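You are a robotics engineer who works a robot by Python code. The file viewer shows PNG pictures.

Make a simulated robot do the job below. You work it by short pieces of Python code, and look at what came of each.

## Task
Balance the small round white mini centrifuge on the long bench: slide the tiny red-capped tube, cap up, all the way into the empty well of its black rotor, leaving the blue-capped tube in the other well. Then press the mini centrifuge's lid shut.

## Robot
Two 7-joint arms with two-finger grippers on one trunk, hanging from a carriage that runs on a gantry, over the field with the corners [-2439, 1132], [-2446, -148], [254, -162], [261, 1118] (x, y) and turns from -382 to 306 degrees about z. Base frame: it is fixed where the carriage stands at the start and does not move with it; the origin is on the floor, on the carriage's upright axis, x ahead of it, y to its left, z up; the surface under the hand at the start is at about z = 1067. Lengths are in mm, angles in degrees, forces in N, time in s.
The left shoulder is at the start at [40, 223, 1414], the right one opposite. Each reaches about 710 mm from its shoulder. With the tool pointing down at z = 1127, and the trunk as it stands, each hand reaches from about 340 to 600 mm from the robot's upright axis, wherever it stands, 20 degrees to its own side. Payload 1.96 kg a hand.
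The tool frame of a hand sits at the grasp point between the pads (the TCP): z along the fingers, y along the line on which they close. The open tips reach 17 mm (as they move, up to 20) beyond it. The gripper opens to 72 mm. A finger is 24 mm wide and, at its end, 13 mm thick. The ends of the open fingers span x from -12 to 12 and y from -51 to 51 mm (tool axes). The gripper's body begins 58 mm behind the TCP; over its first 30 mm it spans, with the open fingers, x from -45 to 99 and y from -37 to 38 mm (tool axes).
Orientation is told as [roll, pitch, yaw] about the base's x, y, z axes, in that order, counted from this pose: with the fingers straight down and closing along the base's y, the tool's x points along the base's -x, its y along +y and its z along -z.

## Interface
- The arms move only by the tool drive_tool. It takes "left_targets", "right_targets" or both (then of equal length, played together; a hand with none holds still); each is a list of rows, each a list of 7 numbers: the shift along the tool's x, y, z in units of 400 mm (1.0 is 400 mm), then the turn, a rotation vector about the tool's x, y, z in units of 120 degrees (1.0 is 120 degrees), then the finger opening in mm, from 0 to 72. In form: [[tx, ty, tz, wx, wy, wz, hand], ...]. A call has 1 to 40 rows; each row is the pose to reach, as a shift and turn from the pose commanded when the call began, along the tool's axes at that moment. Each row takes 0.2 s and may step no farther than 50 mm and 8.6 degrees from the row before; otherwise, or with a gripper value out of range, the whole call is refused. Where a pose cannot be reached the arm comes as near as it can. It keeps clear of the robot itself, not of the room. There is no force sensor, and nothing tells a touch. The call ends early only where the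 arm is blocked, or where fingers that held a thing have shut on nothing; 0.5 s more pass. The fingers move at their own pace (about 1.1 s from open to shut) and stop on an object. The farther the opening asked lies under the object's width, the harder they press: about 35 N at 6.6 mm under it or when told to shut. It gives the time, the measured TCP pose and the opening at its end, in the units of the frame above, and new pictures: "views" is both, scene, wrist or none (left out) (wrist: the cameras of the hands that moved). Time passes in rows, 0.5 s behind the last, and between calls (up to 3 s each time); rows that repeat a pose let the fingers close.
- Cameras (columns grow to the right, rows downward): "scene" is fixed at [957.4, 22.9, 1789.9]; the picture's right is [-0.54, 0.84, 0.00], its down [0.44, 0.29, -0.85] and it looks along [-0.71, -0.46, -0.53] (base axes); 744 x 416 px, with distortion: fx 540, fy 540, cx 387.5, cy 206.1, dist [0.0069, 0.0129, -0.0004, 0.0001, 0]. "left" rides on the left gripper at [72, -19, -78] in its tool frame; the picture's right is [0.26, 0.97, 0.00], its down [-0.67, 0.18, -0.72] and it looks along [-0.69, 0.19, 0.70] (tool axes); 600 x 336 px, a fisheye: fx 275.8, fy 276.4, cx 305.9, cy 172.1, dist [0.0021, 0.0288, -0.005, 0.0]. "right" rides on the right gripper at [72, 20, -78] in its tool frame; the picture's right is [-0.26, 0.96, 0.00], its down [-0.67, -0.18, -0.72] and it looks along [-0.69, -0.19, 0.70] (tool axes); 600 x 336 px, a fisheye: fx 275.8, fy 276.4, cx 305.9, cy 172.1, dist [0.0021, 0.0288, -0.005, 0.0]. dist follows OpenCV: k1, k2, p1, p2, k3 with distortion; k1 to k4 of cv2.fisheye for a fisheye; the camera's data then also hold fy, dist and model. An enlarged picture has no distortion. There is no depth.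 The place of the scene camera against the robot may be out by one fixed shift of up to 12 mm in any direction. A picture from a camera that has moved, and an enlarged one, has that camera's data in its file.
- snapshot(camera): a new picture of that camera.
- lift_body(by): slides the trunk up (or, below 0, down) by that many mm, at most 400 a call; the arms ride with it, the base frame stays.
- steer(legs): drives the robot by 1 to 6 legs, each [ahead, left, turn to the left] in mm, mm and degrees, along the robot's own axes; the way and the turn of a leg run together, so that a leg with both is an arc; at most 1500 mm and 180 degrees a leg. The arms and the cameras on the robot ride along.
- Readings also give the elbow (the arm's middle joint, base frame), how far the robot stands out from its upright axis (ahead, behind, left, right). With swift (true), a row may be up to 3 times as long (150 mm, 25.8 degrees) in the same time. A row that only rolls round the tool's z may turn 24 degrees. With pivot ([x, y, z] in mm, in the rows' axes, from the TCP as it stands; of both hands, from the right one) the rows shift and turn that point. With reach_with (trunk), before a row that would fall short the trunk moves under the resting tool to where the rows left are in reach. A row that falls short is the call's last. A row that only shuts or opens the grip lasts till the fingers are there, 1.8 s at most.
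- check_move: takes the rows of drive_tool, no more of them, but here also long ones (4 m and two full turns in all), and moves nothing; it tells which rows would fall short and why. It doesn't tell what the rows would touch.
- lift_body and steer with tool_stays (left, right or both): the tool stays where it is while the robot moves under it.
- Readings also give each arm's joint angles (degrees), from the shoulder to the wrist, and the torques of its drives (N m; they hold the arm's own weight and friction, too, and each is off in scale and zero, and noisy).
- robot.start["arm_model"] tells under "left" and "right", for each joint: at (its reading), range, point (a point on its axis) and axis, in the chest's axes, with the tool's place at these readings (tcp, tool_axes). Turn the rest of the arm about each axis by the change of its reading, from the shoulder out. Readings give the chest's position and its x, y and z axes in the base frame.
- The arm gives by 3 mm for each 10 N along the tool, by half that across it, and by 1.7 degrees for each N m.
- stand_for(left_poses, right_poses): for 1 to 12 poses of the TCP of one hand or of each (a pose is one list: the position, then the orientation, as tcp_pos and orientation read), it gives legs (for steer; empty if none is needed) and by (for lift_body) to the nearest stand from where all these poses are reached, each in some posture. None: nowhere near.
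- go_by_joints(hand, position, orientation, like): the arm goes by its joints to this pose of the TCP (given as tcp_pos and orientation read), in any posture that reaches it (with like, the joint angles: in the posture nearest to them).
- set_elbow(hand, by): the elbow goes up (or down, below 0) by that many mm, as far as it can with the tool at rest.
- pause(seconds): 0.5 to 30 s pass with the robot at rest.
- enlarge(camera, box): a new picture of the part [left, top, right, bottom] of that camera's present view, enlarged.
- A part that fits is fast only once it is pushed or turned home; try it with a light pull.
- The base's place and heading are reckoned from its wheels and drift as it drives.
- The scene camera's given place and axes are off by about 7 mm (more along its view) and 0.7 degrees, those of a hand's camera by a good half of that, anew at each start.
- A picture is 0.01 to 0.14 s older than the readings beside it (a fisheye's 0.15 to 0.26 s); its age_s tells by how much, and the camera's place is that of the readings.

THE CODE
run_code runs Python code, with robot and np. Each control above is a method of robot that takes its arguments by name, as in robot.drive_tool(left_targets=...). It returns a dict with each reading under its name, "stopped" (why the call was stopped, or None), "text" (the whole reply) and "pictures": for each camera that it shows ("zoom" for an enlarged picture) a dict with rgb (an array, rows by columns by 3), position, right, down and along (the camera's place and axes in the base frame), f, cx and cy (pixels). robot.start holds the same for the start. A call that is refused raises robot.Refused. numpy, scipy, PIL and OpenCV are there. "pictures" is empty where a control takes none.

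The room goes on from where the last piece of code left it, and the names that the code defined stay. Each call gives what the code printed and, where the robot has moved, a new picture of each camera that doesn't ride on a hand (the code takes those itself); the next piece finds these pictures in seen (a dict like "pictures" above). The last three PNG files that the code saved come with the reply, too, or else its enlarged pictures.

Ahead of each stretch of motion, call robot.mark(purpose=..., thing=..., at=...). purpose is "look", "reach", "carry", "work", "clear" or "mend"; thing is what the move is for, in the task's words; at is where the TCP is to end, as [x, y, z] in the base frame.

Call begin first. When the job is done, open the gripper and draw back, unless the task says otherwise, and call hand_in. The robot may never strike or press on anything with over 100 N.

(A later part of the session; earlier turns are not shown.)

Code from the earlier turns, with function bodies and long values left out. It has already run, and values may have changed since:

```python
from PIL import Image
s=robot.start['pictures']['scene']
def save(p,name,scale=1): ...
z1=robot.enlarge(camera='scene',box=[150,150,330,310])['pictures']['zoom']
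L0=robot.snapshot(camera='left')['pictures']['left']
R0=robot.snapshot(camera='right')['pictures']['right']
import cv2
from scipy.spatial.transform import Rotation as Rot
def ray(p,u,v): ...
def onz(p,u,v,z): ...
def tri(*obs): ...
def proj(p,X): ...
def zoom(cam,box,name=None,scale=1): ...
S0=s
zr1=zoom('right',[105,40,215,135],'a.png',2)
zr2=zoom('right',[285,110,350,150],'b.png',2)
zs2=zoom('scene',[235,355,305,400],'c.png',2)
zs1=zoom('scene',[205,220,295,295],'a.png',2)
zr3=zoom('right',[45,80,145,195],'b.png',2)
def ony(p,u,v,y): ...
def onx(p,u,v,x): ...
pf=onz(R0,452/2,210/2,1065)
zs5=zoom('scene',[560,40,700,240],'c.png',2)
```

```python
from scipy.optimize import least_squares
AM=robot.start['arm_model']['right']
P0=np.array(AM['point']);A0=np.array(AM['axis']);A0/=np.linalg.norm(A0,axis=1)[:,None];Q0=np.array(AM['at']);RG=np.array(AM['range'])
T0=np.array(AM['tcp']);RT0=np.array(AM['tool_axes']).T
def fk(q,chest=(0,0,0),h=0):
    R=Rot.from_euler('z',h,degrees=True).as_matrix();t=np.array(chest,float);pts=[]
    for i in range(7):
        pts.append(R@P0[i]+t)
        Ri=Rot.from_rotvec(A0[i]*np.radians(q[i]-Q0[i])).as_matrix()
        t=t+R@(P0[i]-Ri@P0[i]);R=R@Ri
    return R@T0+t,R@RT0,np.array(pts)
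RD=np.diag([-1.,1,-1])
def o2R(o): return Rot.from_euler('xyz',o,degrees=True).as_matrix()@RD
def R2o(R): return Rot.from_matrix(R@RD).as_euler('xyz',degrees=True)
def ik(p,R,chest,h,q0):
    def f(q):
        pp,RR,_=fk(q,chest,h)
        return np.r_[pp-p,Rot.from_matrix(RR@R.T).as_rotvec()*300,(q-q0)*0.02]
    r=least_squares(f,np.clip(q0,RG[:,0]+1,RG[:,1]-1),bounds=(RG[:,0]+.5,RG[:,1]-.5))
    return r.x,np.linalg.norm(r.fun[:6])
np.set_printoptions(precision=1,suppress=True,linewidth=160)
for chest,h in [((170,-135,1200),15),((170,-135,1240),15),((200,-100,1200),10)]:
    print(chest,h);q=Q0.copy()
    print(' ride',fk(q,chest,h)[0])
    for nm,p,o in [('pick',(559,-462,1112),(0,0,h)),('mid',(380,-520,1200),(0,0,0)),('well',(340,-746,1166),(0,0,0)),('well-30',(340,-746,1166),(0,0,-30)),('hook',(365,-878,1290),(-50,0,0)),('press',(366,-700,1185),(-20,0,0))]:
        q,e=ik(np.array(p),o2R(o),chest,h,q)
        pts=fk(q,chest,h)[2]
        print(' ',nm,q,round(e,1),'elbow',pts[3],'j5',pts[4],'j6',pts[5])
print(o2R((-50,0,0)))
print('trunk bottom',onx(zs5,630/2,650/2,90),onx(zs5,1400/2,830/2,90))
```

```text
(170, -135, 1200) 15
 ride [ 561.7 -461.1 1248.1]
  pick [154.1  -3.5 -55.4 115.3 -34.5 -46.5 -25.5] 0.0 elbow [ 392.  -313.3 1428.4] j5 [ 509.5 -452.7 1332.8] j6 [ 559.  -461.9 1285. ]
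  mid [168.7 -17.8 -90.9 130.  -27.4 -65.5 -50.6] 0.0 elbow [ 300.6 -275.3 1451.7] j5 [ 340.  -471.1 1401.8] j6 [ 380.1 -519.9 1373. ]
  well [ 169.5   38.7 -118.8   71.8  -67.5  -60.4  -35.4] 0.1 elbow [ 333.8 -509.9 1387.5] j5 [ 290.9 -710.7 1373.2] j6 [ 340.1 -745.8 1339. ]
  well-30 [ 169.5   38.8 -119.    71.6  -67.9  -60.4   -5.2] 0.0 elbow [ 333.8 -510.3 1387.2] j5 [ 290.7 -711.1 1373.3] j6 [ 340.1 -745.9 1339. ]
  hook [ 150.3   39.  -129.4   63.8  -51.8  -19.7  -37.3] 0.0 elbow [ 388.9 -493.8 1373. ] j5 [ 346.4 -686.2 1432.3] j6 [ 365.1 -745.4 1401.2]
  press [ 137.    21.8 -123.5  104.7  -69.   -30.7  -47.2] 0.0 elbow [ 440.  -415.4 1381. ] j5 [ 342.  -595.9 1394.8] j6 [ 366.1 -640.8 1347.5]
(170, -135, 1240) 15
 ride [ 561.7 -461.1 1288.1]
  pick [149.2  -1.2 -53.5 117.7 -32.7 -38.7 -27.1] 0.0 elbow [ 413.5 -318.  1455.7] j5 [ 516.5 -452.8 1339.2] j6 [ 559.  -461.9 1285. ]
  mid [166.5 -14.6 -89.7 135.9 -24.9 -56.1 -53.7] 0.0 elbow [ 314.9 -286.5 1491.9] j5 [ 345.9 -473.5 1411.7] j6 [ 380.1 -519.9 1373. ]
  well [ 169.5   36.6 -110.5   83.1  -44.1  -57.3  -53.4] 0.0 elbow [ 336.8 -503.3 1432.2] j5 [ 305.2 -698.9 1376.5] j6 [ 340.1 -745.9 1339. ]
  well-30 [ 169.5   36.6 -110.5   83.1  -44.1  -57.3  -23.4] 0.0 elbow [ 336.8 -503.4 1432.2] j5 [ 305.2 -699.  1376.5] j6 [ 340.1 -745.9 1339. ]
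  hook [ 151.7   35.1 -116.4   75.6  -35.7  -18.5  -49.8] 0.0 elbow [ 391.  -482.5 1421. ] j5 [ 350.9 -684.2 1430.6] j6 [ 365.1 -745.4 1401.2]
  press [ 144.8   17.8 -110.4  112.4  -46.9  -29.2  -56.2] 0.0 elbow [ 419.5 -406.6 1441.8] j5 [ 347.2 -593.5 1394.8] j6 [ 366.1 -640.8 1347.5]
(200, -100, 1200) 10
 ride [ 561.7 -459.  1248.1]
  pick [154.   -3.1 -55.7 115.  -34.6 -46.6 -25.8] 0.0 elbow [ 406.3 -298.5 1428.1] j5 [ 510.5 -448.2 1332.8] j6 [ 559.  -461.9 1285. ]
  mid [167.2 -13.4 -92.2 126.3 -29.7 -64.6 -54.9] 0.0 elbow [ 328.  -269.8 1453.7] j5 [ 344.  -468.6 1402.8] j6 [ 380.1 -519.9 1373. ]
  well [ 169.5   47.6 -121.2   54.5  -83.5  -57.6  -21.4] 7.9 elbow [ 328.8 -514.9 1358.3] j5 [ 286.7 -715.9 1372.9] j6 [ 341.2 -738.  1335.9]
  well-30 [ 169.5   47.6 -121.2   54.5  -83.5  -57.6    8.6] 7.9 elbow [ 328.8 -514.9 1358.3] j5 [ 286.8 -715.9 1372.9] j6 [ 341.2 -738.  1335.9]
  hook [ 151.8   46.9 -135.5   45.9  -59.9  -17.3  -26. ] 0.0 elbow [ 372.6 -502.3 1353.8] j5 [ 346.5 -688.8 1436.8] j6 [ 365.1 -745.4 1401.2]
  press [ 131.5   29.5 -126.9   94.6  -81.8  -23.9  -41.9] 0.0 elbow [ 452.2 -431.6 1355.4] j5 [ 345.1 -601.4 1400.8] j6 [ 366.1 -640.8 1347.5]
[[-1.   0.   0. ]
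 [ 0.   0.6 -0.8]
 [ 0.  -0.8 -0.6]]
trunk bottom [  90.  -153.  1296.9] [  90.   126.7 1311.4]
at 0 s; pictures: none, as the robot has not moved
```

```python
def tiltR(az,tilt,yaw):
    # tool z leans by tilt toward azimuth az
    ax=np.array([np.sin(np.radians(az)),-np.cos(np.radians(az)),0])
    return Rot.from_rotvec(ax*np.radians(tilt)).as_matrix()@o2R((0,0,yaw))
print(tiltR(-35,55,-20).round(2).tolist())
for chest,h in [((120,-150,1210),0),((140,-150,1210),-10),((130,-140,1210),5),((120,-150,1250),0)]:
    print(chest,h);q=Q0.copy()
    print(' ride',fk(q,chest,h)[0])
    for nm,p,R in [('pick',(559,-462,1112),o2R((0,0,0))),('mid',(380,-520,1200),o2R((0,0,0))),('over',(340,-746,1200),o2R((0,0,-15))),('well',(340,-746,1166),o2R((0,0,-15))),('prehook',(350,-870,1305),tiltR(-40,58,-30)),('hook',(355,-880,1290),tiltR(-40,58,-30)),('half',(355,-740,1260),tiltR(-40,40,-30)),('press',(366,-700,1185),tiltR(-40,15,-30))]:
        q,e=ik(np.array(p),R,chest,h,q)
        pts=fk(q,chest,h)[2]
        print(' ',nm,q,round(e,1),'elbow',pts[3],'j5',pts[4],'j6',pts[5])
print(robot.stand_for(right_poses=[[559,-462,1112,0,0,0],[340,-746,1166,0,0,-15],[355,-880,1290,*R2o(tiltR(-40,58,-30))]])['text'])
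```

```text
[[-0.6, 0.43, 0.67], [0.11, 0.88, -0.47], [-0.79, -0.21, -0.57]]
(120, -150, 1210) 0
 ride [ 413.9 -566.4 1258.1]
  pick [142.6  -2.9 -28.7  88.1 -33.9 -54.1   6.5] 0.0 elbow [ 337.8 -372.8 1402.5] j5 [ 503.1 -468.3 1325.7] j6 [ 559.  -461.9 1285. ]
  mid [169.2 -15.2 -55.6 119.9 -38.3 -61.  -20.5] 0.0 elbow [ 223.8 -326.4 1459.9] j5 [ 323.2 -498.6 1406.7] j6 [ 380.1 -519.9 1373. ]
  over [162.6  24.4 -71.2  77.5 -30.1 -71.8 -28.9] 0.0 elbow [ 236.3 -504.2 1423.4] j5 [ 292.5 -700.2 1394.7] j6 [ 340.1 -745.9 1373. ]
  well [159.3  25.1 -71.6  81.9 -30.  -65.1 -30.4] 0.0 elbow [ 247.6 -507.1 1417.2] j5 [ 295.8 -701.1 1368.2] j6 [ 340.1 -745.9 1339. ]
  prehook [169.5  30.  -93.2  69.4 -53.8 -17.1  -9.9] 0.0 elbow [ 197.1 -527.  1418.5] j5 [ 186.3 -732.5 1414.6] j6 [ 237.7 -775.6 1396.7]
  hook [168.5  32.8 -92.   67.9 -52.7 -15.8 -10.4] 0.0 elbow [ 199.9 -537.2 1410.1] j5 [ 191.7 -742.6 1401.1] j6 [ 242.7 -785.6 1381.7]
  half [159.3   5.6 -94.2 102.  -56.6 -23.8 -11.4] 0.0 elbow [ 249.  -425.6 1450.7] j5 [ 222.6 -627.9 1423.2] j6 [ 269.9 -668.5 1392.6]
  press [149.6   8.  -86.2  99.3 -56.8 -40.   -3.3] 0.0 elbow [ 290.3 -436.2 1428.3] j5 [ 285.  -638.8 1392. ] j6 [ 331.8 -671.2 1352.1]
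(140, -150, 1210) -10
 ride [ 357.1 -611.1 1258.1]
  pick [140.   -7.8 -19.5  81.4 -34.8 -56.7   9.6] 0.0 elbow [ 329.3 -382.8 1391.9] j5 [ 501.8 -471.6 1323.1] j6 [ 559.  -461.9 1285. ]
  mid [169.4 -16.1 -43.8 116.3 -41.4 -60.7 -15.4] 0.0 elbow [ 215.6 -334.9 1457.7] j5 [ 321.7 -503.8 1407. ] j6 [ 380.1 -519.9 1373. ]
  over [156.7  21.5 -58.6  74.9 -32.7 -72.5 -24.1] 0.0 elbow [ 224.5 -510.2 1419.1] j5 [ 288.6 -704.2 1393.9] j6 [ 340.1 -745.9 1373. ]
  well [153.3  21.3 -59.5  79.4 -32.7 -65.7 -25.6] 0.0 elbow [ 236.4 -511.8 1412.9] j5 [ 292.  -704.7 1367.6] j6 [ 340.1 -745.9 1339. ]
  prehook [169.5  27.2 -71.2  73.  -40.  -22.  -17.7] 0.0 elbow [ 164.1 -525.2 1424.4] j5 [ 187.6 -729.1 1409. ] j6 [ 237.7 -775.6 1396.7]
  hook [167.7  29.9 -70.1  71.3 -39.4 -20.6 -18.2] 0.0 elbow [ 167.9 -536.  1416. ] j5 [ 192.9 -739.3 1395.6] j6 [ 242.7 -785.6 1381.7]
  half [167.8   2.6 -70.7 103.3 -38.6 -28.  -15.7] 0.0 elbow [ 197.  -425.  1461.3] j5 [ 222.8 -624.7 1418.7] j6 [ 269.9 -668.5 1392.6]
  press [157.4   4.6 -63.5 100.  -37.5 -44.9  -8.4] 0.0 elbow [ 241.7 -440.4 1443.2] j5 [ 284.9 -633.6 1386.9] j6 [ 331.8 -671.2 1352.1]
(130, -140, 1210) 5
 ride [ 459.1 -529.2 1258.1]
  pick [146.1  -1.6 -36.6  96.4 -33.8 -50.9   1.4] 0.0 elbow [ 353.4 -353.5 1414.2] j5 [ 505.1 -463.2 1328.8] j6 [ 559.  -461.9 1285. ]
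  mid [168.9 -15.3 -66.5 123.4 -35.8 -61.4 -29. ] 0.0 elbow [ 245.9 -309.2 1461.1] j5 [ 326.7 -490.4 1406.2] j6 [ 380.1 -519.9 1373. ]
  over [167.5  27.  -80.3  77.4 -27.  -72.2 -35.4] 0.0 elbow [ 253.7 -496.1 1423.5] j5 [ 298.  -694.9 1394.2] j6 [ 340.1 -745.9 1373. ]
  well [164.6  28.3 -80.6  81.8 -27.  -65.6 -36.7] 0.0 elbow [ 263.8 -500.1 1417.5] j5 [ 300.9 -696.3 1367.7] j6 [ 340.1 -745.9 1339. ]
  prehook [ 169.5   37.9 -113.1   58.4  -68.4   -9.9   -0.3] 0.0 elbow [ 228.8 -535.7 1398.8] j5 [ 187.2 -735.8 1422.9] j6 [ 237.7 -775.6 1396.7]
  hook [ 168.9   40.6 -111.8   56.9  -66.8   -8.9   -0.7] 0.0 elbow [ 230.4 -544.5 1389.8] j5 [ 192.7 -745.9 1409. ] j6 [ 242.7 -785.6 1381.7]
  half [ 150.5   15.7 -114.9   96.4  -77.2  -16.4   -7.9] 0.0 elbow [ 307.1 -443.1 1428.2] j5 [ 225.1 -631.8 1431. ] j6 [ 269.9 -668.5 1392.6]
  press [ 139.2   17.2 -106.9   94.8  -79.1  -31.2    0.4] 0.0 elbow [ 349.1 -447.2 1397.7] j5 [ 289.6 -644.2 1400.3] j6 [ 331.8 -671.2 1352.1]
(120, -150, 1250) 0
 ride [ 413.9 -566.4 1298.1]
  pick [137.8  -3.6 -29.   90.1 -33.  -47.6   5.3] 0.0 elbow [ 353.3 -369.6 1426.9] j5 [ 508.  -466.7 1331.9] j6 [ 559.  -461.9 1285. ]
  mid [164.5 -14.9 -55.4 125.2 -36.1 -52.3 -24. ] 0.0 elbow [ 243.9 -327.9 1494.2] j5 [ 329.8 -497.6 1415.4] j6 [ 380.1 -519.9 1373. ]
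  over [159.   25.3 -71.2  82.7 -28.8 -64.1 -31.3] 0.0 elbow [ 248.7 -507.8 1456.3] j5 [ 296.9 -700.7 1403.3] j6 [ 340.1 -745.9 1373. ]
  well [155.7  26.9 -70.6  85.9 -28.4 -58.  -32.5] 0.0 elbow [ 259.3 -513.8 1447.2] j5 [ 300.3 -702.5 1375.8] j6 [ 340.1 -745.9 1339. ]
  prehook [169.5  30.7 -90.7  77.4 -49.5 -12.2 -17.4] 0.0 elbow [ 197.9 -529.8 1456.3] j5 [ 188.9 -732.2 1420.3] j6 [ 237.7 -775.6 1396.7]
  hook [168.5  33.8 -89.4  75.3 -48.5 -11.  -17.7] 0.0 elbow [ 200.3 -540.8 1446.9] j5 [ 194.2 -742.6 1406.6] j6 [ 242.7 -785.6 1381.7]
  half [160.1   7.1 -89.6 108.7 -49.4 -18.4 -18.2] 0.0 elbow [ 247.1 -432.5 1489.8] j5 [ 226.7 -628.2 1429.1] j6 [ 269.9 -668.5 1392.6]
  press [149.2   9.6 -80.8 104.9 -47.8 -34.5  -9.5] 0.0 elbow [ 293.1 -443.  1464.6] j5 [ 291.1 -637.4 1397.2] j6 [ 331.8 -671.2 1352.1]
legs: [[150.0, -150.0, 0.0]]
by: 0.0
at 0 s; pictures: scene
```

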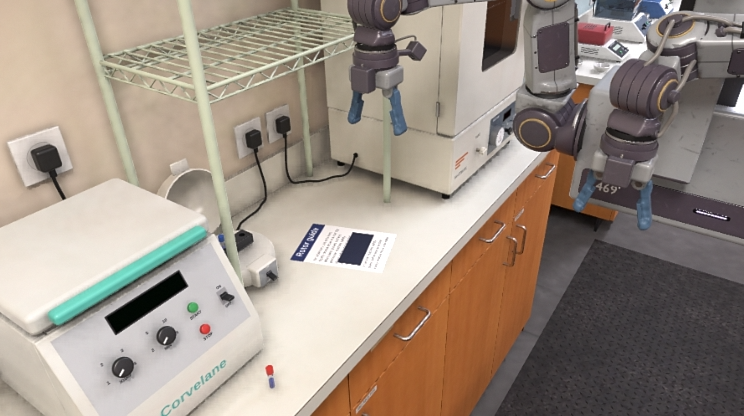

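```python
from scipy.spatial.transform import Slerp
from scipy.interpolate import PchipInterpolator
ST=dict(last=robot.start,p=np.array(robot.start['right_tcp_pos']),R=o2R(robot.start['right_orientation']),w=72.)
def show(r):
    ST['last']=r
    print('stopped',r['stopped'],'t',r['time_s'],'tcp',r['right_tcp_pos'],r['right_orientation'],'w',r['right_width'])
    print(' q',r['right_joint angles'],'tau',r['right_joint torques'],'elbow',r['right_elbow'],'chest',r['chest position'],'base',r['robot x, y, heading'])
def sync(r):
    ST['p']=np.array(r['right_tcp_pos'],float);ST['R']=o2R(r['right_orientation'])
def rows_of(poses):
    p0,R0_=ST['p'],ST['R']
    return [[*(R0_.T@(np.array(p)-p0)/400),*(np.degrees(Rot.from_matrix(R0_.T@R).as_rotvec())/120),float(w)] for p,R,w in poses]
def path(wps,step=35,astep=6,nmin=2):
    ps=np.array([ST['p']]+[np.array(w[0],float) for w in wps]);Rs=Rot.from_matrix([ST['R']]+[w[1] for w in wps]);ws=[ST['w']]+[w[2] for w in wps]
    d=[max(np.linalg.norm(ps[i+1]-ps[i])/step,np.degrees((Rs[i].inv()*Rs[i+1]).magnitude())/astep,1e-3) for i in range(len(wps))]
    s=np.r_[0,np.cumsum(d)];n=max(nmin,int(np.ceil(s[-1]+1.5)))
    v=np.ones(n)
    if n>=3: v[0]=.5;v[-1]=.35
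    if n>=5: v[-2]=.75;v[1]=.9
    t=np.minimum(np.cumsum(v)/v.sum()*s[-1],s[-1])
    P=PchipInterpolator(s,ps)(t);RR=Slerp(s,Rs)(t).as_matrix()
    W=[ws[min(np.searchsorted(s,x-1e-9),len(ws)-1)] for x in t]
    return list(zip(P,RR,W))
def play(poses,views='wrist'):
    r=robot.drive_tool(right_targets=rows_of(poses),views=views)
    show(r)
    if r['stopped']: print(r['text']);sync(r)
    else: ST['p']=np.array(poses[-1][0]);ST['R']=poses[-1][1]
    ST['w']=poses[-1][2]
    return r
RV=o2R((0,0,0))
robot.mark(purpose='reach',thing='red-capped tube',at=[555,-458,1190])
r=play(path([((437,-310,1390),RV,40)]),views='none')
r=robot.steer(legs=[[118,-148,0]]);show(r);sync(r)
R1=robot.snapshot(camera='right')['pictures']['right'];save(R1,'a.png',2)
```

```text
stopped None t 2.1 tcp [438.2, -308.8, 1390.9] [-0.1, 0.0, 0.0] w 39.9
 q [150.4, 0.5, -24.9, 81.2, -32.8, -68.2, 8.7] tau [12.11, -1.72, -0.87, -5.27, 0.04, 0.02, 0.07] elbow [188.0, -235.1, 1625.2] chest [0.5, -0.7, 1413.7] base [2.3, -1.0, -0.3]
stopped None t 3.5 tcp [559.2, -460.1, 1391.9] [0.0, 0.0, -0.4] w 39.9
 q [150.4, 0.6, -24.8, 81.1, -32.8, -68.3, 8.8] tau [12.1, -2.31, -0.68, -5.2, -0.08, -0.11, 0.06] elbow [312.3, -388.6, 1626.7] chest [121.0, -148.8, 1412.7] base [122.5, -148.0, -0.1]
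at 4 s; pictures: scene, a.png
```

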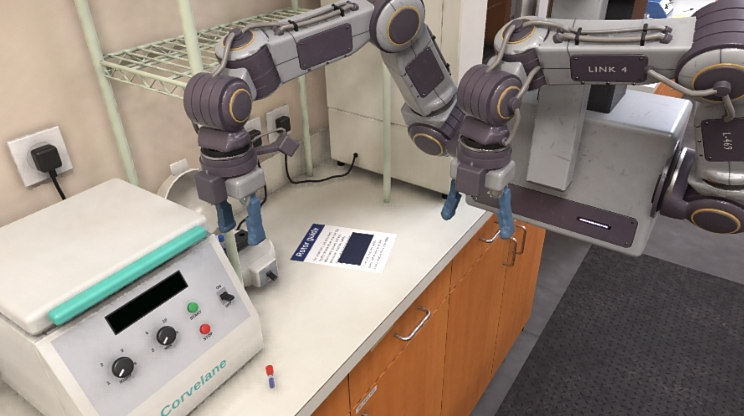

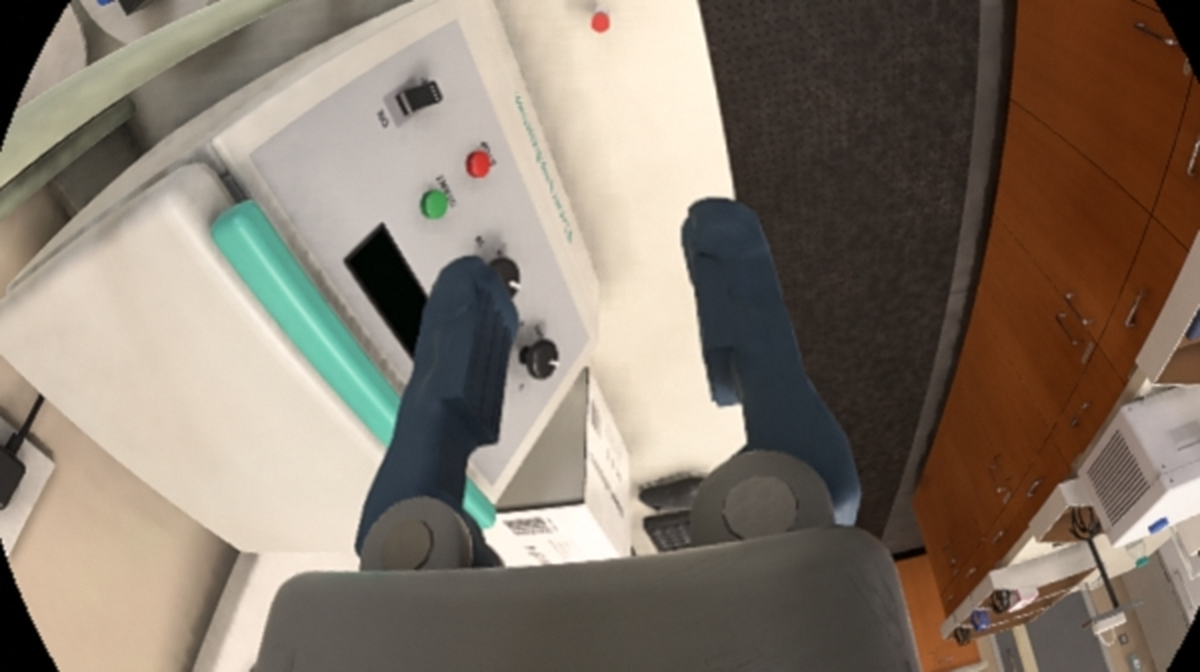

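```python
def zat(cam,pic,X,half,name=None,scale=1):
    u,v=proj(pic,X)
    H,W=pic['rgb'].shape[:2]
    hv=half if cam!='scene' else half*416/744
    return zoom(cam,[max(0,u-half),max(0,v-hv),min(W,u+half),min(H,v+hv)],name,scale)
zt1=zoom('right',[280,0,320,30],'a.png',1.5)
r=robot.lift_body(by=-200);show(r);sync(r)
R2=robot.snapshot(camera='right')['pictures']['right'];save(R2,'b.png',2)
zt2=zat('right',R2,(559,-462,1095),30,'c.png',1.5)
print(zt1['f'],zt2['f'])
```

```text
stopped None t 6.7 tcp [558.7, -459.8, 1190.8] [0.0, 0.0, -0.3] w 39.9
 q [150.4, 0.5, -24.7, 81.1, -32.6, -68.2, 8.7] tau [11.82, -2.61, -1.09, -4.92, 0.0, 0.04, 0.04] elbow [311.7, -382.8, 1430.8] chest [120.3, -148.3, 1214.4] base [122.5, -148.0, -0.1]
2238.3 2238.3
at 7 s; pictures: scene, a.png, b.png, c.png
```

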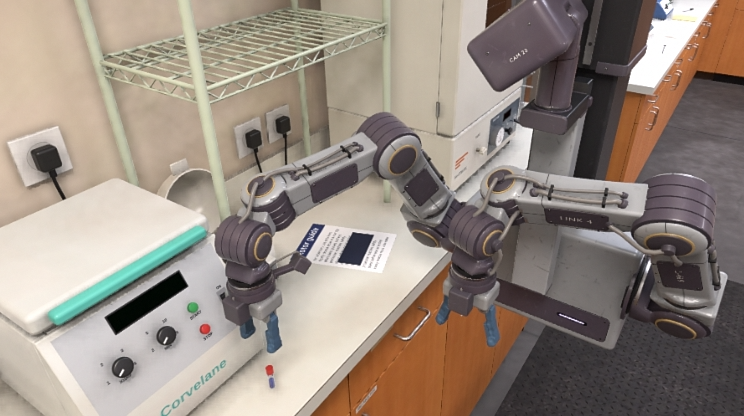

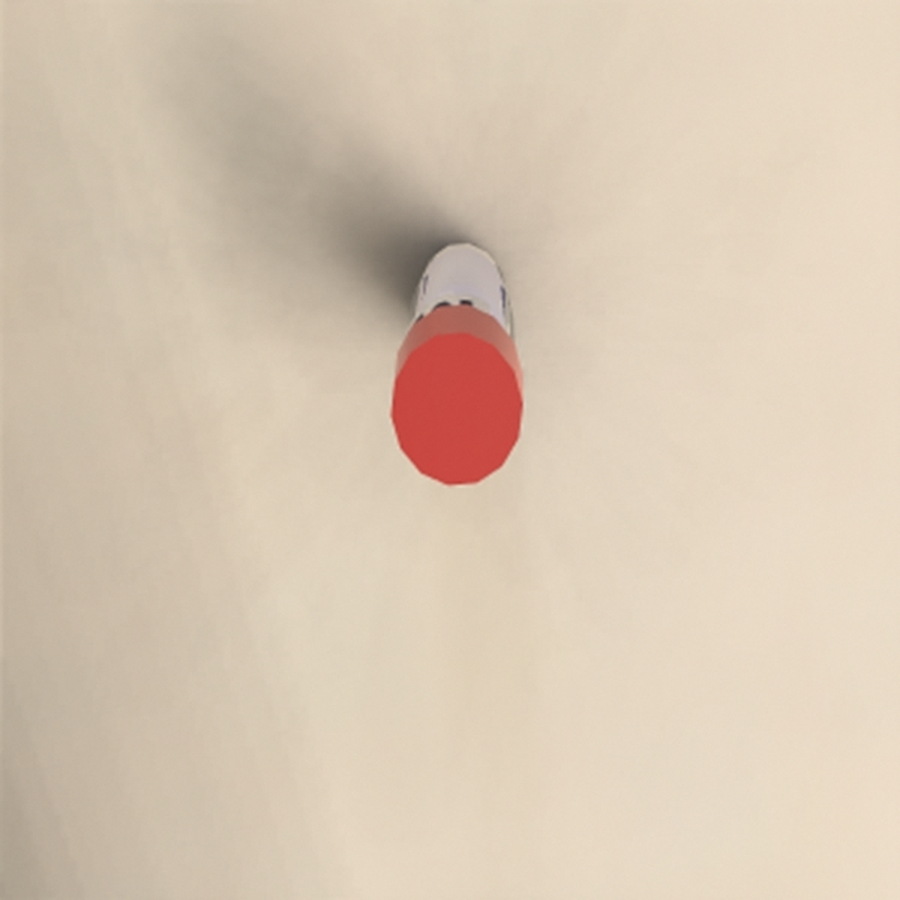

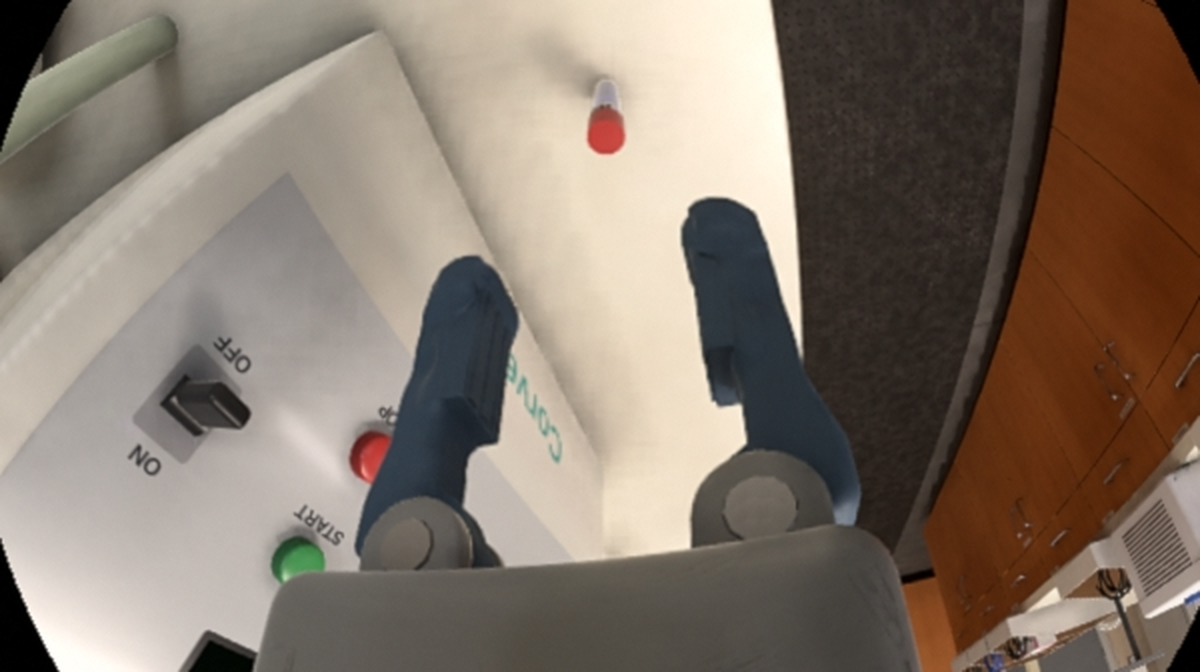

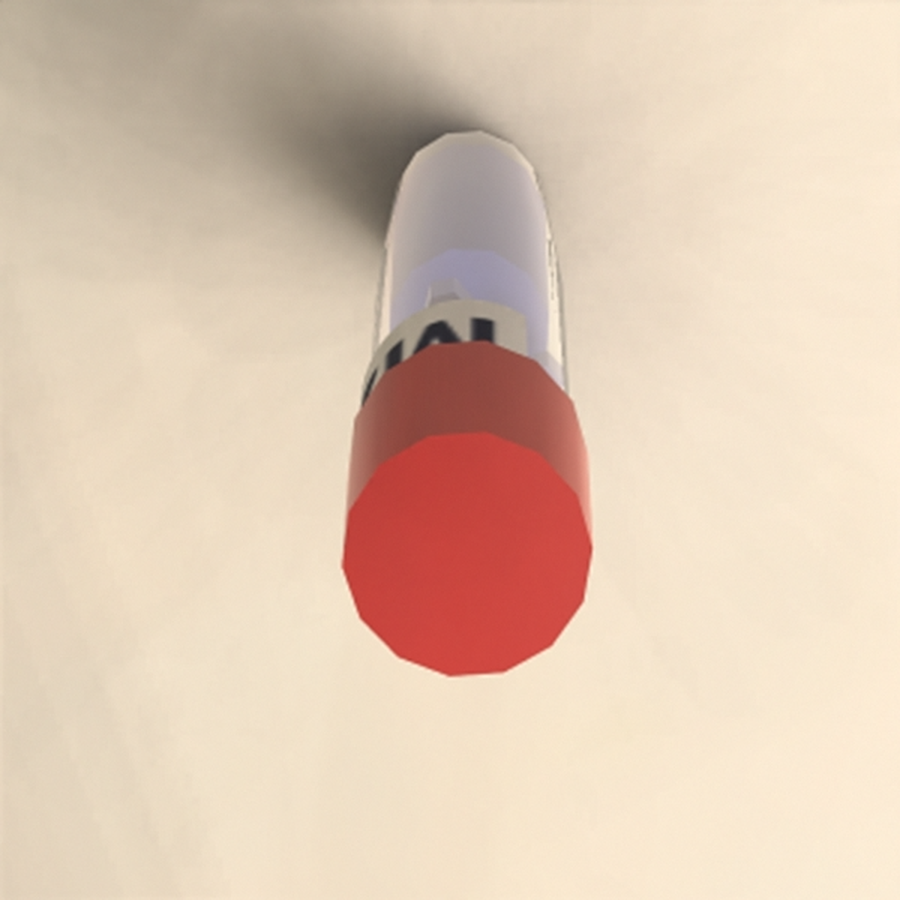

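```python
o1=(zt1,457/1.5,409/1.5);o2=(zt2,467.5/1.5,554/1.5);o0=(zr2,621/2,738/2);os_=(zs2,728/2,235/2)
print(tri(o1,o2),tri(o0,o2),tri(o2,os_),tri(o0,o1,o2,os_))
X=tri(o1,o2)[0]
print('cap dia',249/1.5/zt2['f']*((X-zt2['position'])@zt2['along']),131/1.5/zt1['f']*((X-zt1['position'])@zt1['along']))
def totool(p,r=None):
    r=r or ST['last'];R=o2R(r['right_orientation']);t=np.array(r['right_tcp_pos'])
    q=dict(p);q['position']=R.T@(p['position']-t)
    for k in('right','down','along'):q[k]=R.T@p[k]
    return q
Rt=totool(R2);print(Rt['position'],Rt['along'].round(3).tolist())
print('pivots',onx(Rt,405/2,545/2,12),onx(Rt,759/2,507/2,12))
zf=zoom('right',[170,80,440,300],'a.png',2)
S1=robot.snapshot(camera='scene')['pictures']['scene']
zs6=zoom('scene',[215,295,315,395],'b.png',2)
print(proj(zs6,ST['p'])*2,proj(zs6,ST['p']-[0,0,20])*2, proj(zf,ST['p'])*2,proj(zf,ST['p']-[0,0,20])*2)
```

```text
(array([ 570.6, -467.7, 1076.6]), [3.1, 3.1]) (array([ 551.9, -459.9, 1121.4]), [1.0, 1.0]) (array([ 557.6, -461.3, 1109.9]), [1.1, 1.1]) (array([ 559.5, -463.3, 1110.5]), [1.1, 5.8, 3.9, 1.9])
cap dia 14.549864772371887 13.229246154075263
[ 70.5  19.6 -77.8] [-0.691, -0.187, 0.698]
pivots [ 12.  -25.5 -49.4] [ 12.   21.3 -49.2]
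[735.3 309.8] [748.4 388.1] [599.  467.7] [599.4 349.1]
at 7 s; pictures: a.png, b.png
```

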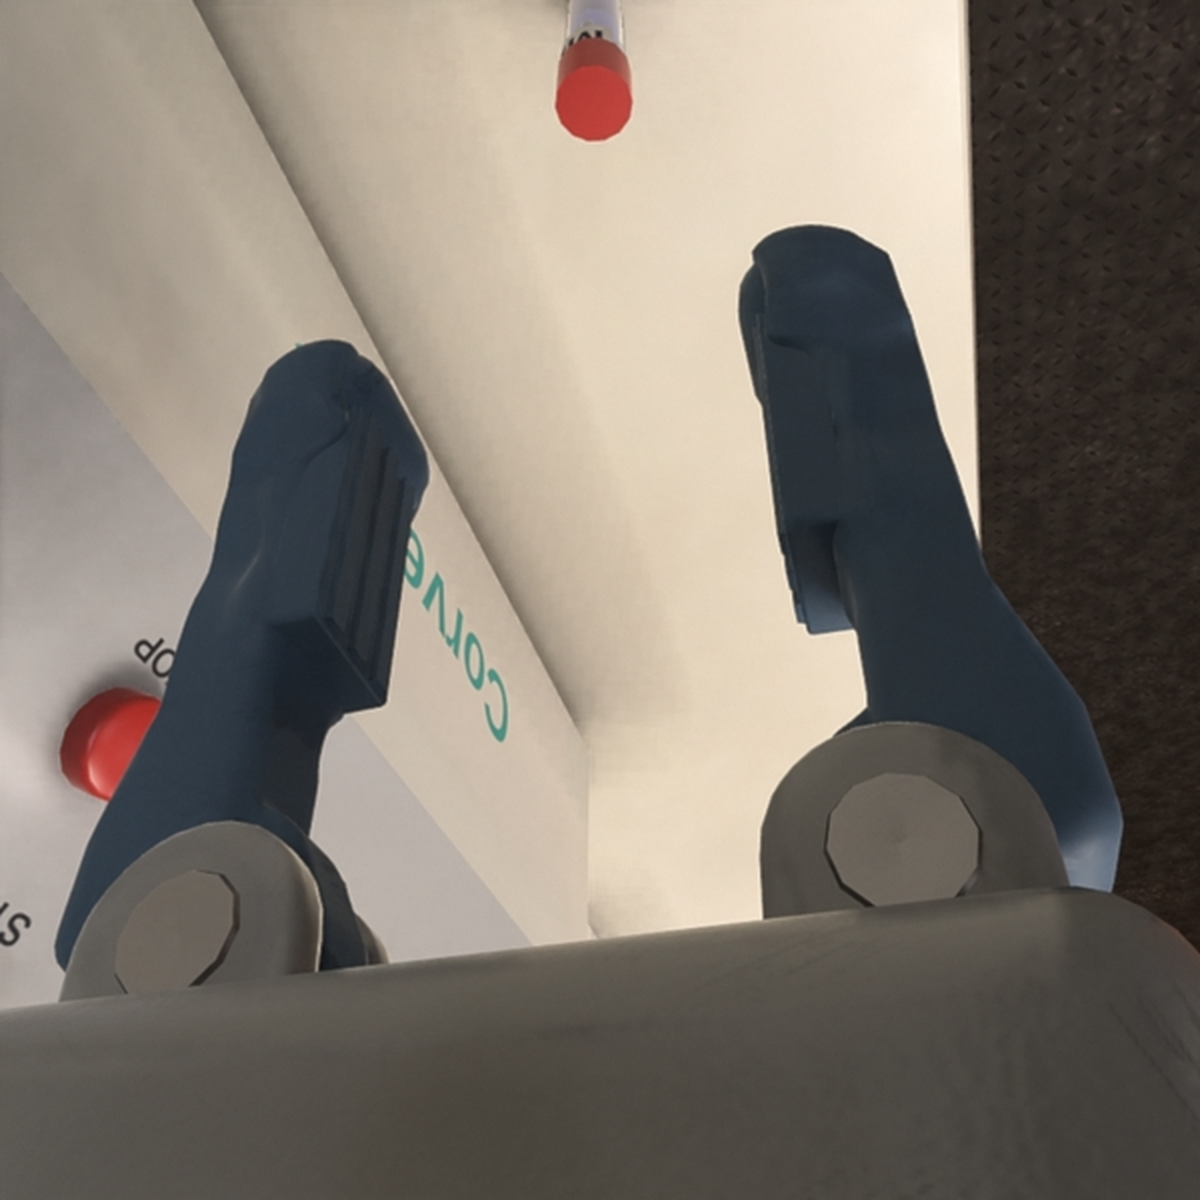

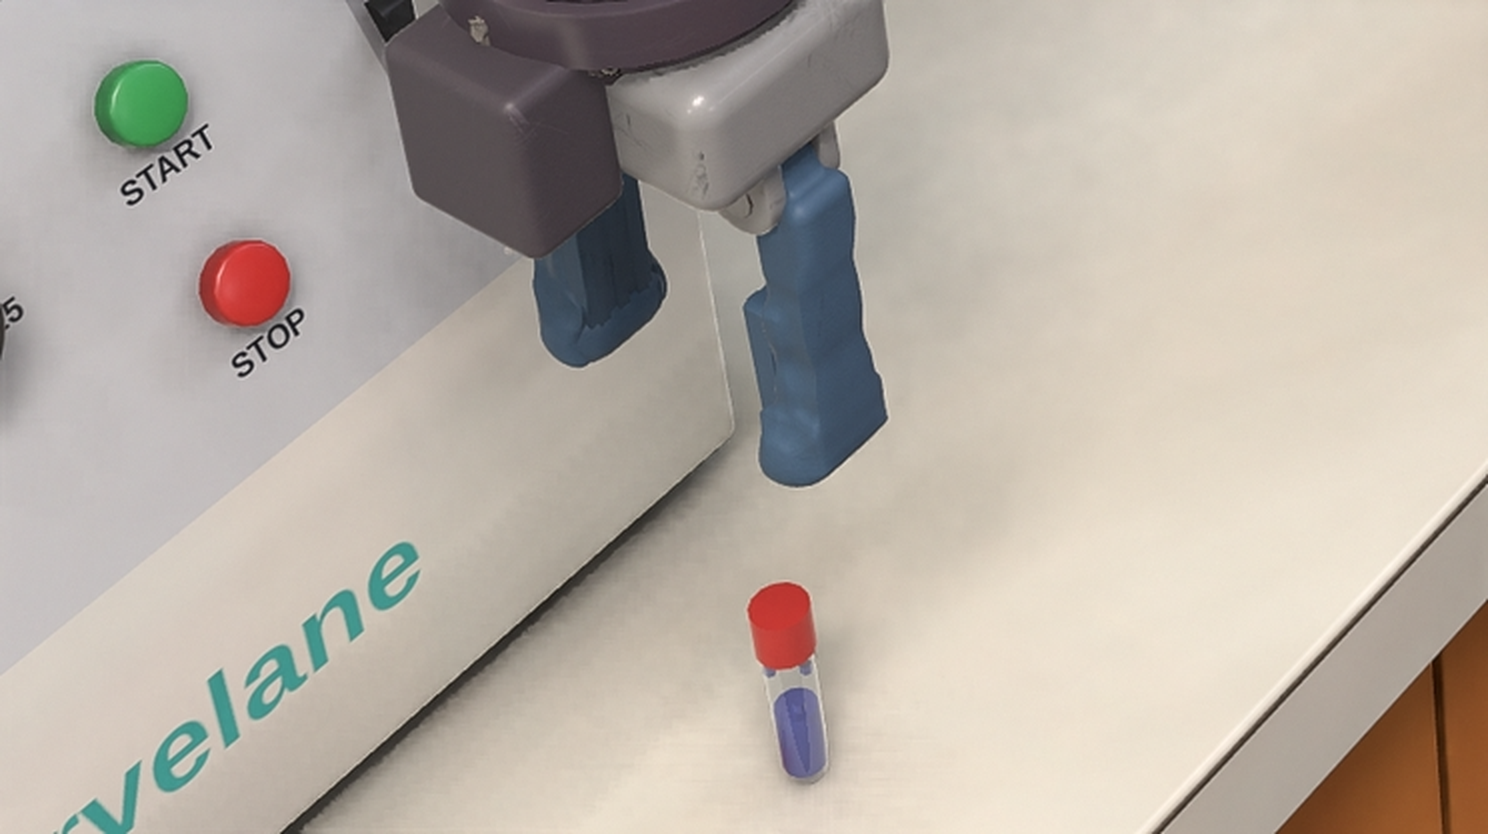

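```python
r=robot.snapshot(camera='right');print(r.keys());print(r['text'])
R2b=r['pictures']['right']
np.set_printoptions(precision=4)
for p in (R0,R1,zt1,R2,zt2,zf,R2b): print(p['position'],p['along'],p['right'],p['age_s'])
np.set_printoptions(precision=1)
zt2b=zat('right',R2,(559,-462,1095),30,'c.png',1.5)
print(zt2b['position'])
print(tri((zf,594/2,103/2),(zs6,779/2,607/2)))
```

```text
dict_keys(['stopped', 'text', 'taken', 'pictures'])
taken
[ 222.5 -397.3 1541.1] [ 0.6897 -0.1889 -0.699 ] [ 0.2638  0.9645 -0.0004] 0.187
[ 486.4 -440.1 1471.6] [ 0.6906 -0.1898 -0.6979] [0.2655 0.9641 0.0006] 0.187
[ 486.4 -440.1 1471.6] [ 0.6906 -0.1898 -0.6979] [0.2655 0.9641 0.0006] 0.187
[ 488.3 -439.8 1268.6] [ 0.6899 -0.1905 -0.6984] [0.2671 0.9636 0.0011] 0.211
[ 488.3 -439.8 1268.6] [ 0.6899 -0.1905 -0.6984] [0.2671 0.9636 0.0011] 0.211
[ 488.3 -439.8 1268.6] [ 0.6899 -0.1905 -0.6984] [0.2671 0.9636 0.0011] 0.211
[ 488.3 -439.8 1268.6] [ 0.6899 -0.1905 -0.6984] [0.2671 0.9636 0.0011] 0.211
[ 488.3 -439.8 1268.6]
(array([ 557.6, -461.3, 1109.7]), [1.1, 1.1])
at 7 s; pictures: c.png
```

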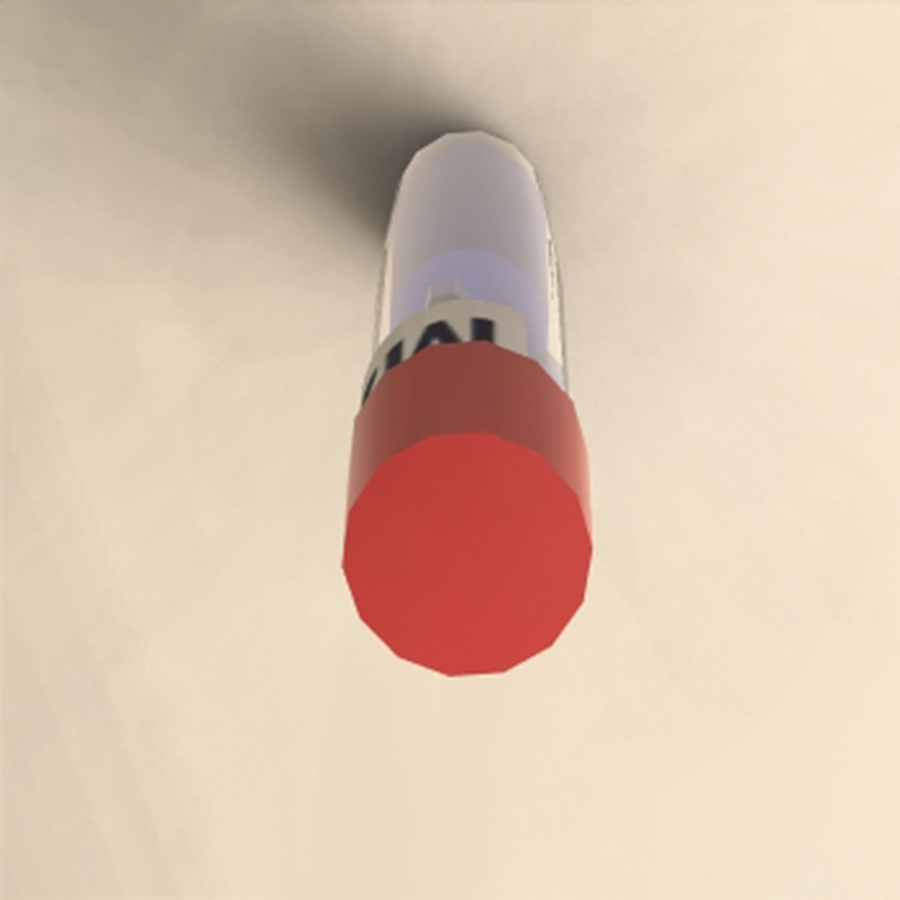

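```python
def overlay(p,polys,name,scale=2,col=(0,255,0)):
    im=cv2.resize(p['rgb'].astype(np.uint8),None,fx=scale,fy=scale,interpolation=cv2.INTER_CUBIC)
    im=(255*(im/255.)**0.7).astype(np.uint8)
    for pl in polys:
        uv=np.array([(proj(p,x)+.5)*scale-.5 for x in pl])
        cv2.polylines(im,[np.round(uv*8).astype(np.int32)],False,col,1,cv2.LINE_AA,3)
    Image.fromarray(im).save(name)
def bright(p,name,scale=2,g=.55):
    im=cv2.resize(p['rgb'].astype(np.uint8),None,fx=scale,fy=scale,interpolation=cv2.INTER_CUBIC)
    Image.fromarray((255*(im/255.)**g).astype(np.uint8)).save(name)
def shifted(p,d):
    q=dict(p);q['position']=p['position']+np.array(d);return q
def T(x): return ST['p']+ST['R']@np.array(x,float)
polys=[]
for sg in(1,-1):
    for z in(14,):
        polys.append([T((x,sg*y,z)) for x,y in[(-12,20),(12,20),(12,33),(-12,33),(-12,20)]])
    polys.append([T((-7,sg*26.5,20)),T((7,sg*26.5,20))])
    for xx in (12,-12):
        polys.append([T((xx,sg*23.4+4.5*np.cos(a),-49.3+4.5*np.sin(a))) for a in np.linspace(0,2*np.pi,20)])
zs7=zoom('scene',[225,300,305,362])
overlay(shifted(zs7,6.4*S0['right']),polys,'a.png')
overlay(shifted(zf,(0,2.1,0)),polys,'b.png')
print(tri((shifted(zf,(0,2.1,0)),594/2,103/2),(shifted(zs6,6.4*S0['right']),779/2,607/2)))
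```

```text
(array([ 555.6, -457.1, 1111.2]), [1.1, 1.1])
at 7 s; pictures: a.png, b.png
```

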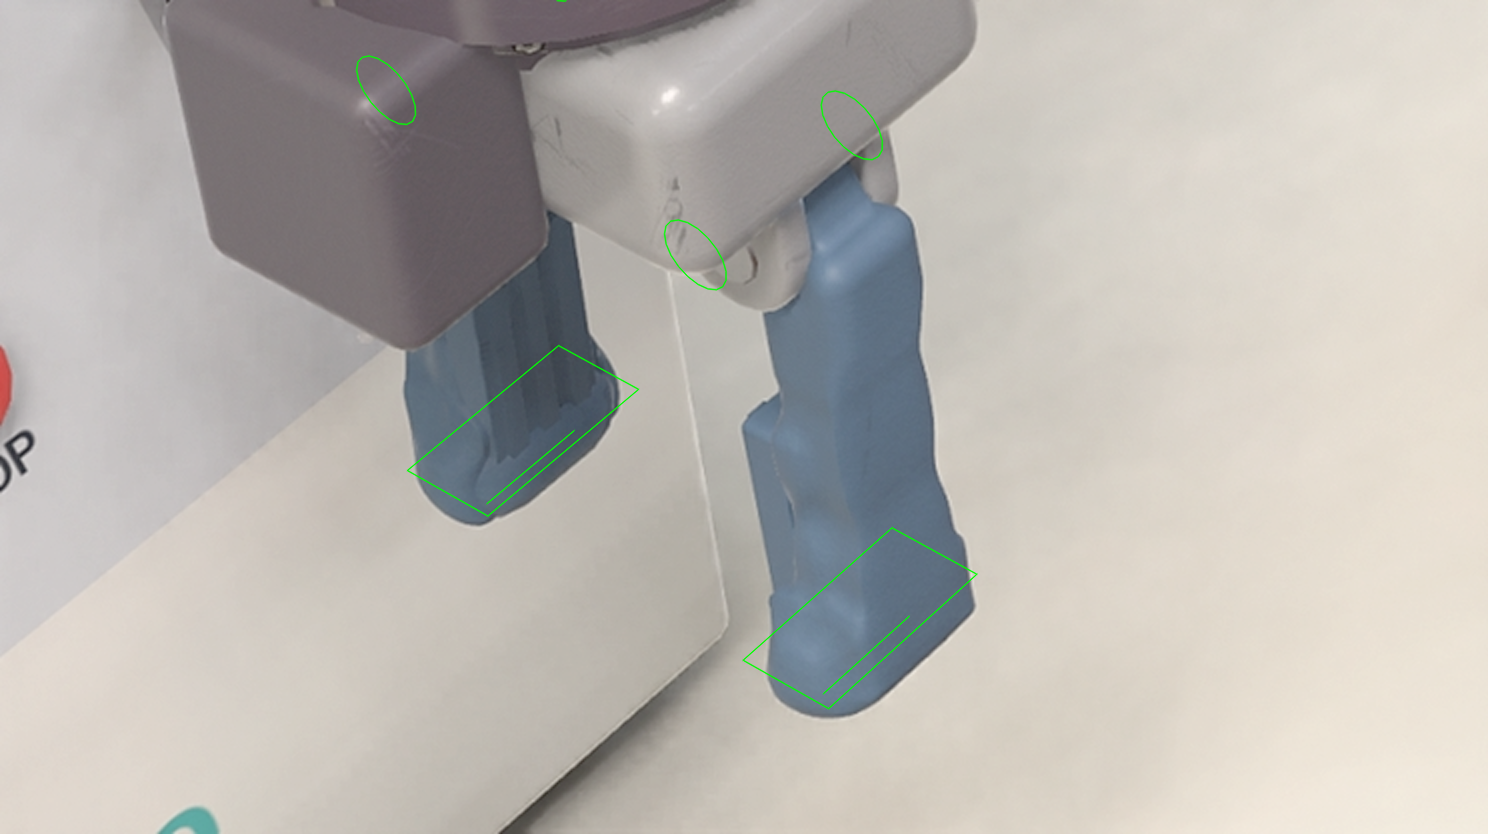

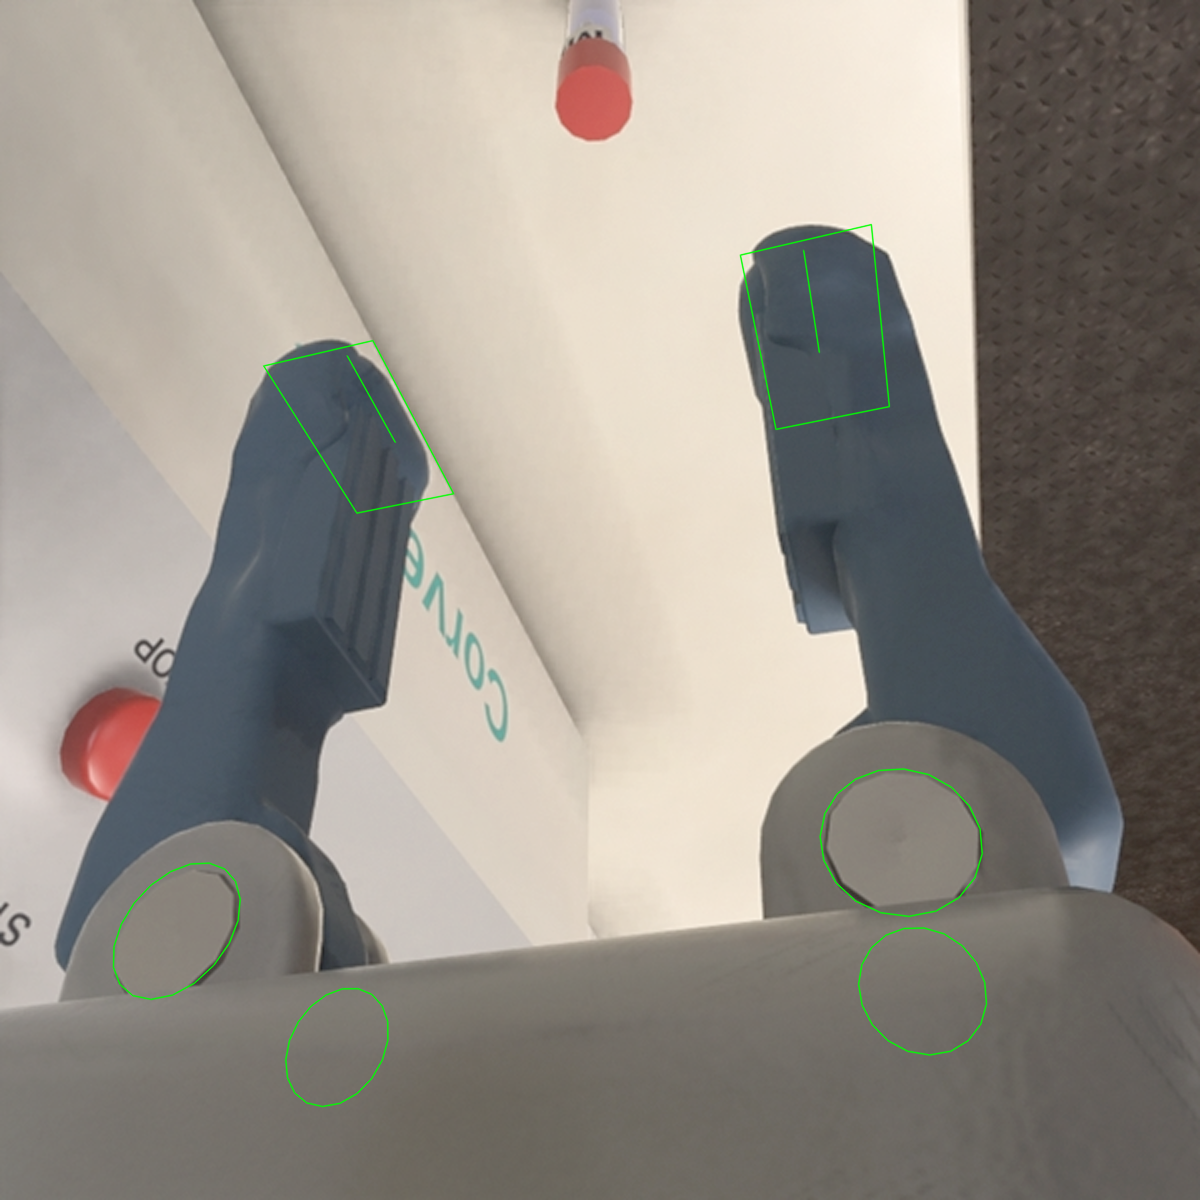

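```python
robot.mark(purpose='reach',thing='red-capped tube',at=[556.3,-458.7,1117])
r=play(path([((556.3,-458.7,1117),RV,28)],step=25))
R3=robot.snapshot(camera='right')['pictures']['right']
zf3=zoom('right',[240,75,370,205]);bright(zf3,'a.png',2,.7)
zs8=zoom('scene',[230,345,305,400]);bright(zs8,'b.png',2,.7)
print(zf3['position'])
```

```text
stopped None t 8.2 tcp [556.5, -459.2, 1119.9] [0.1, 0.0, 0.2] w 28.0
 q [144.2, -2.6, -26.9, 89.4, -31.2, -54.8, 4.7] tau [12.26, -2.26, -1.86, -4.34, 0.02, 0.06, 0.0] elbow [333.4, -374.0, 1411.9] chest [120.4, -148.3, 1214.4] base [122.5, -148.0, -0.1]
[ 484.6 -439.3 1197.7]
at 8 s; pictures: scene, a.png, b.png
```

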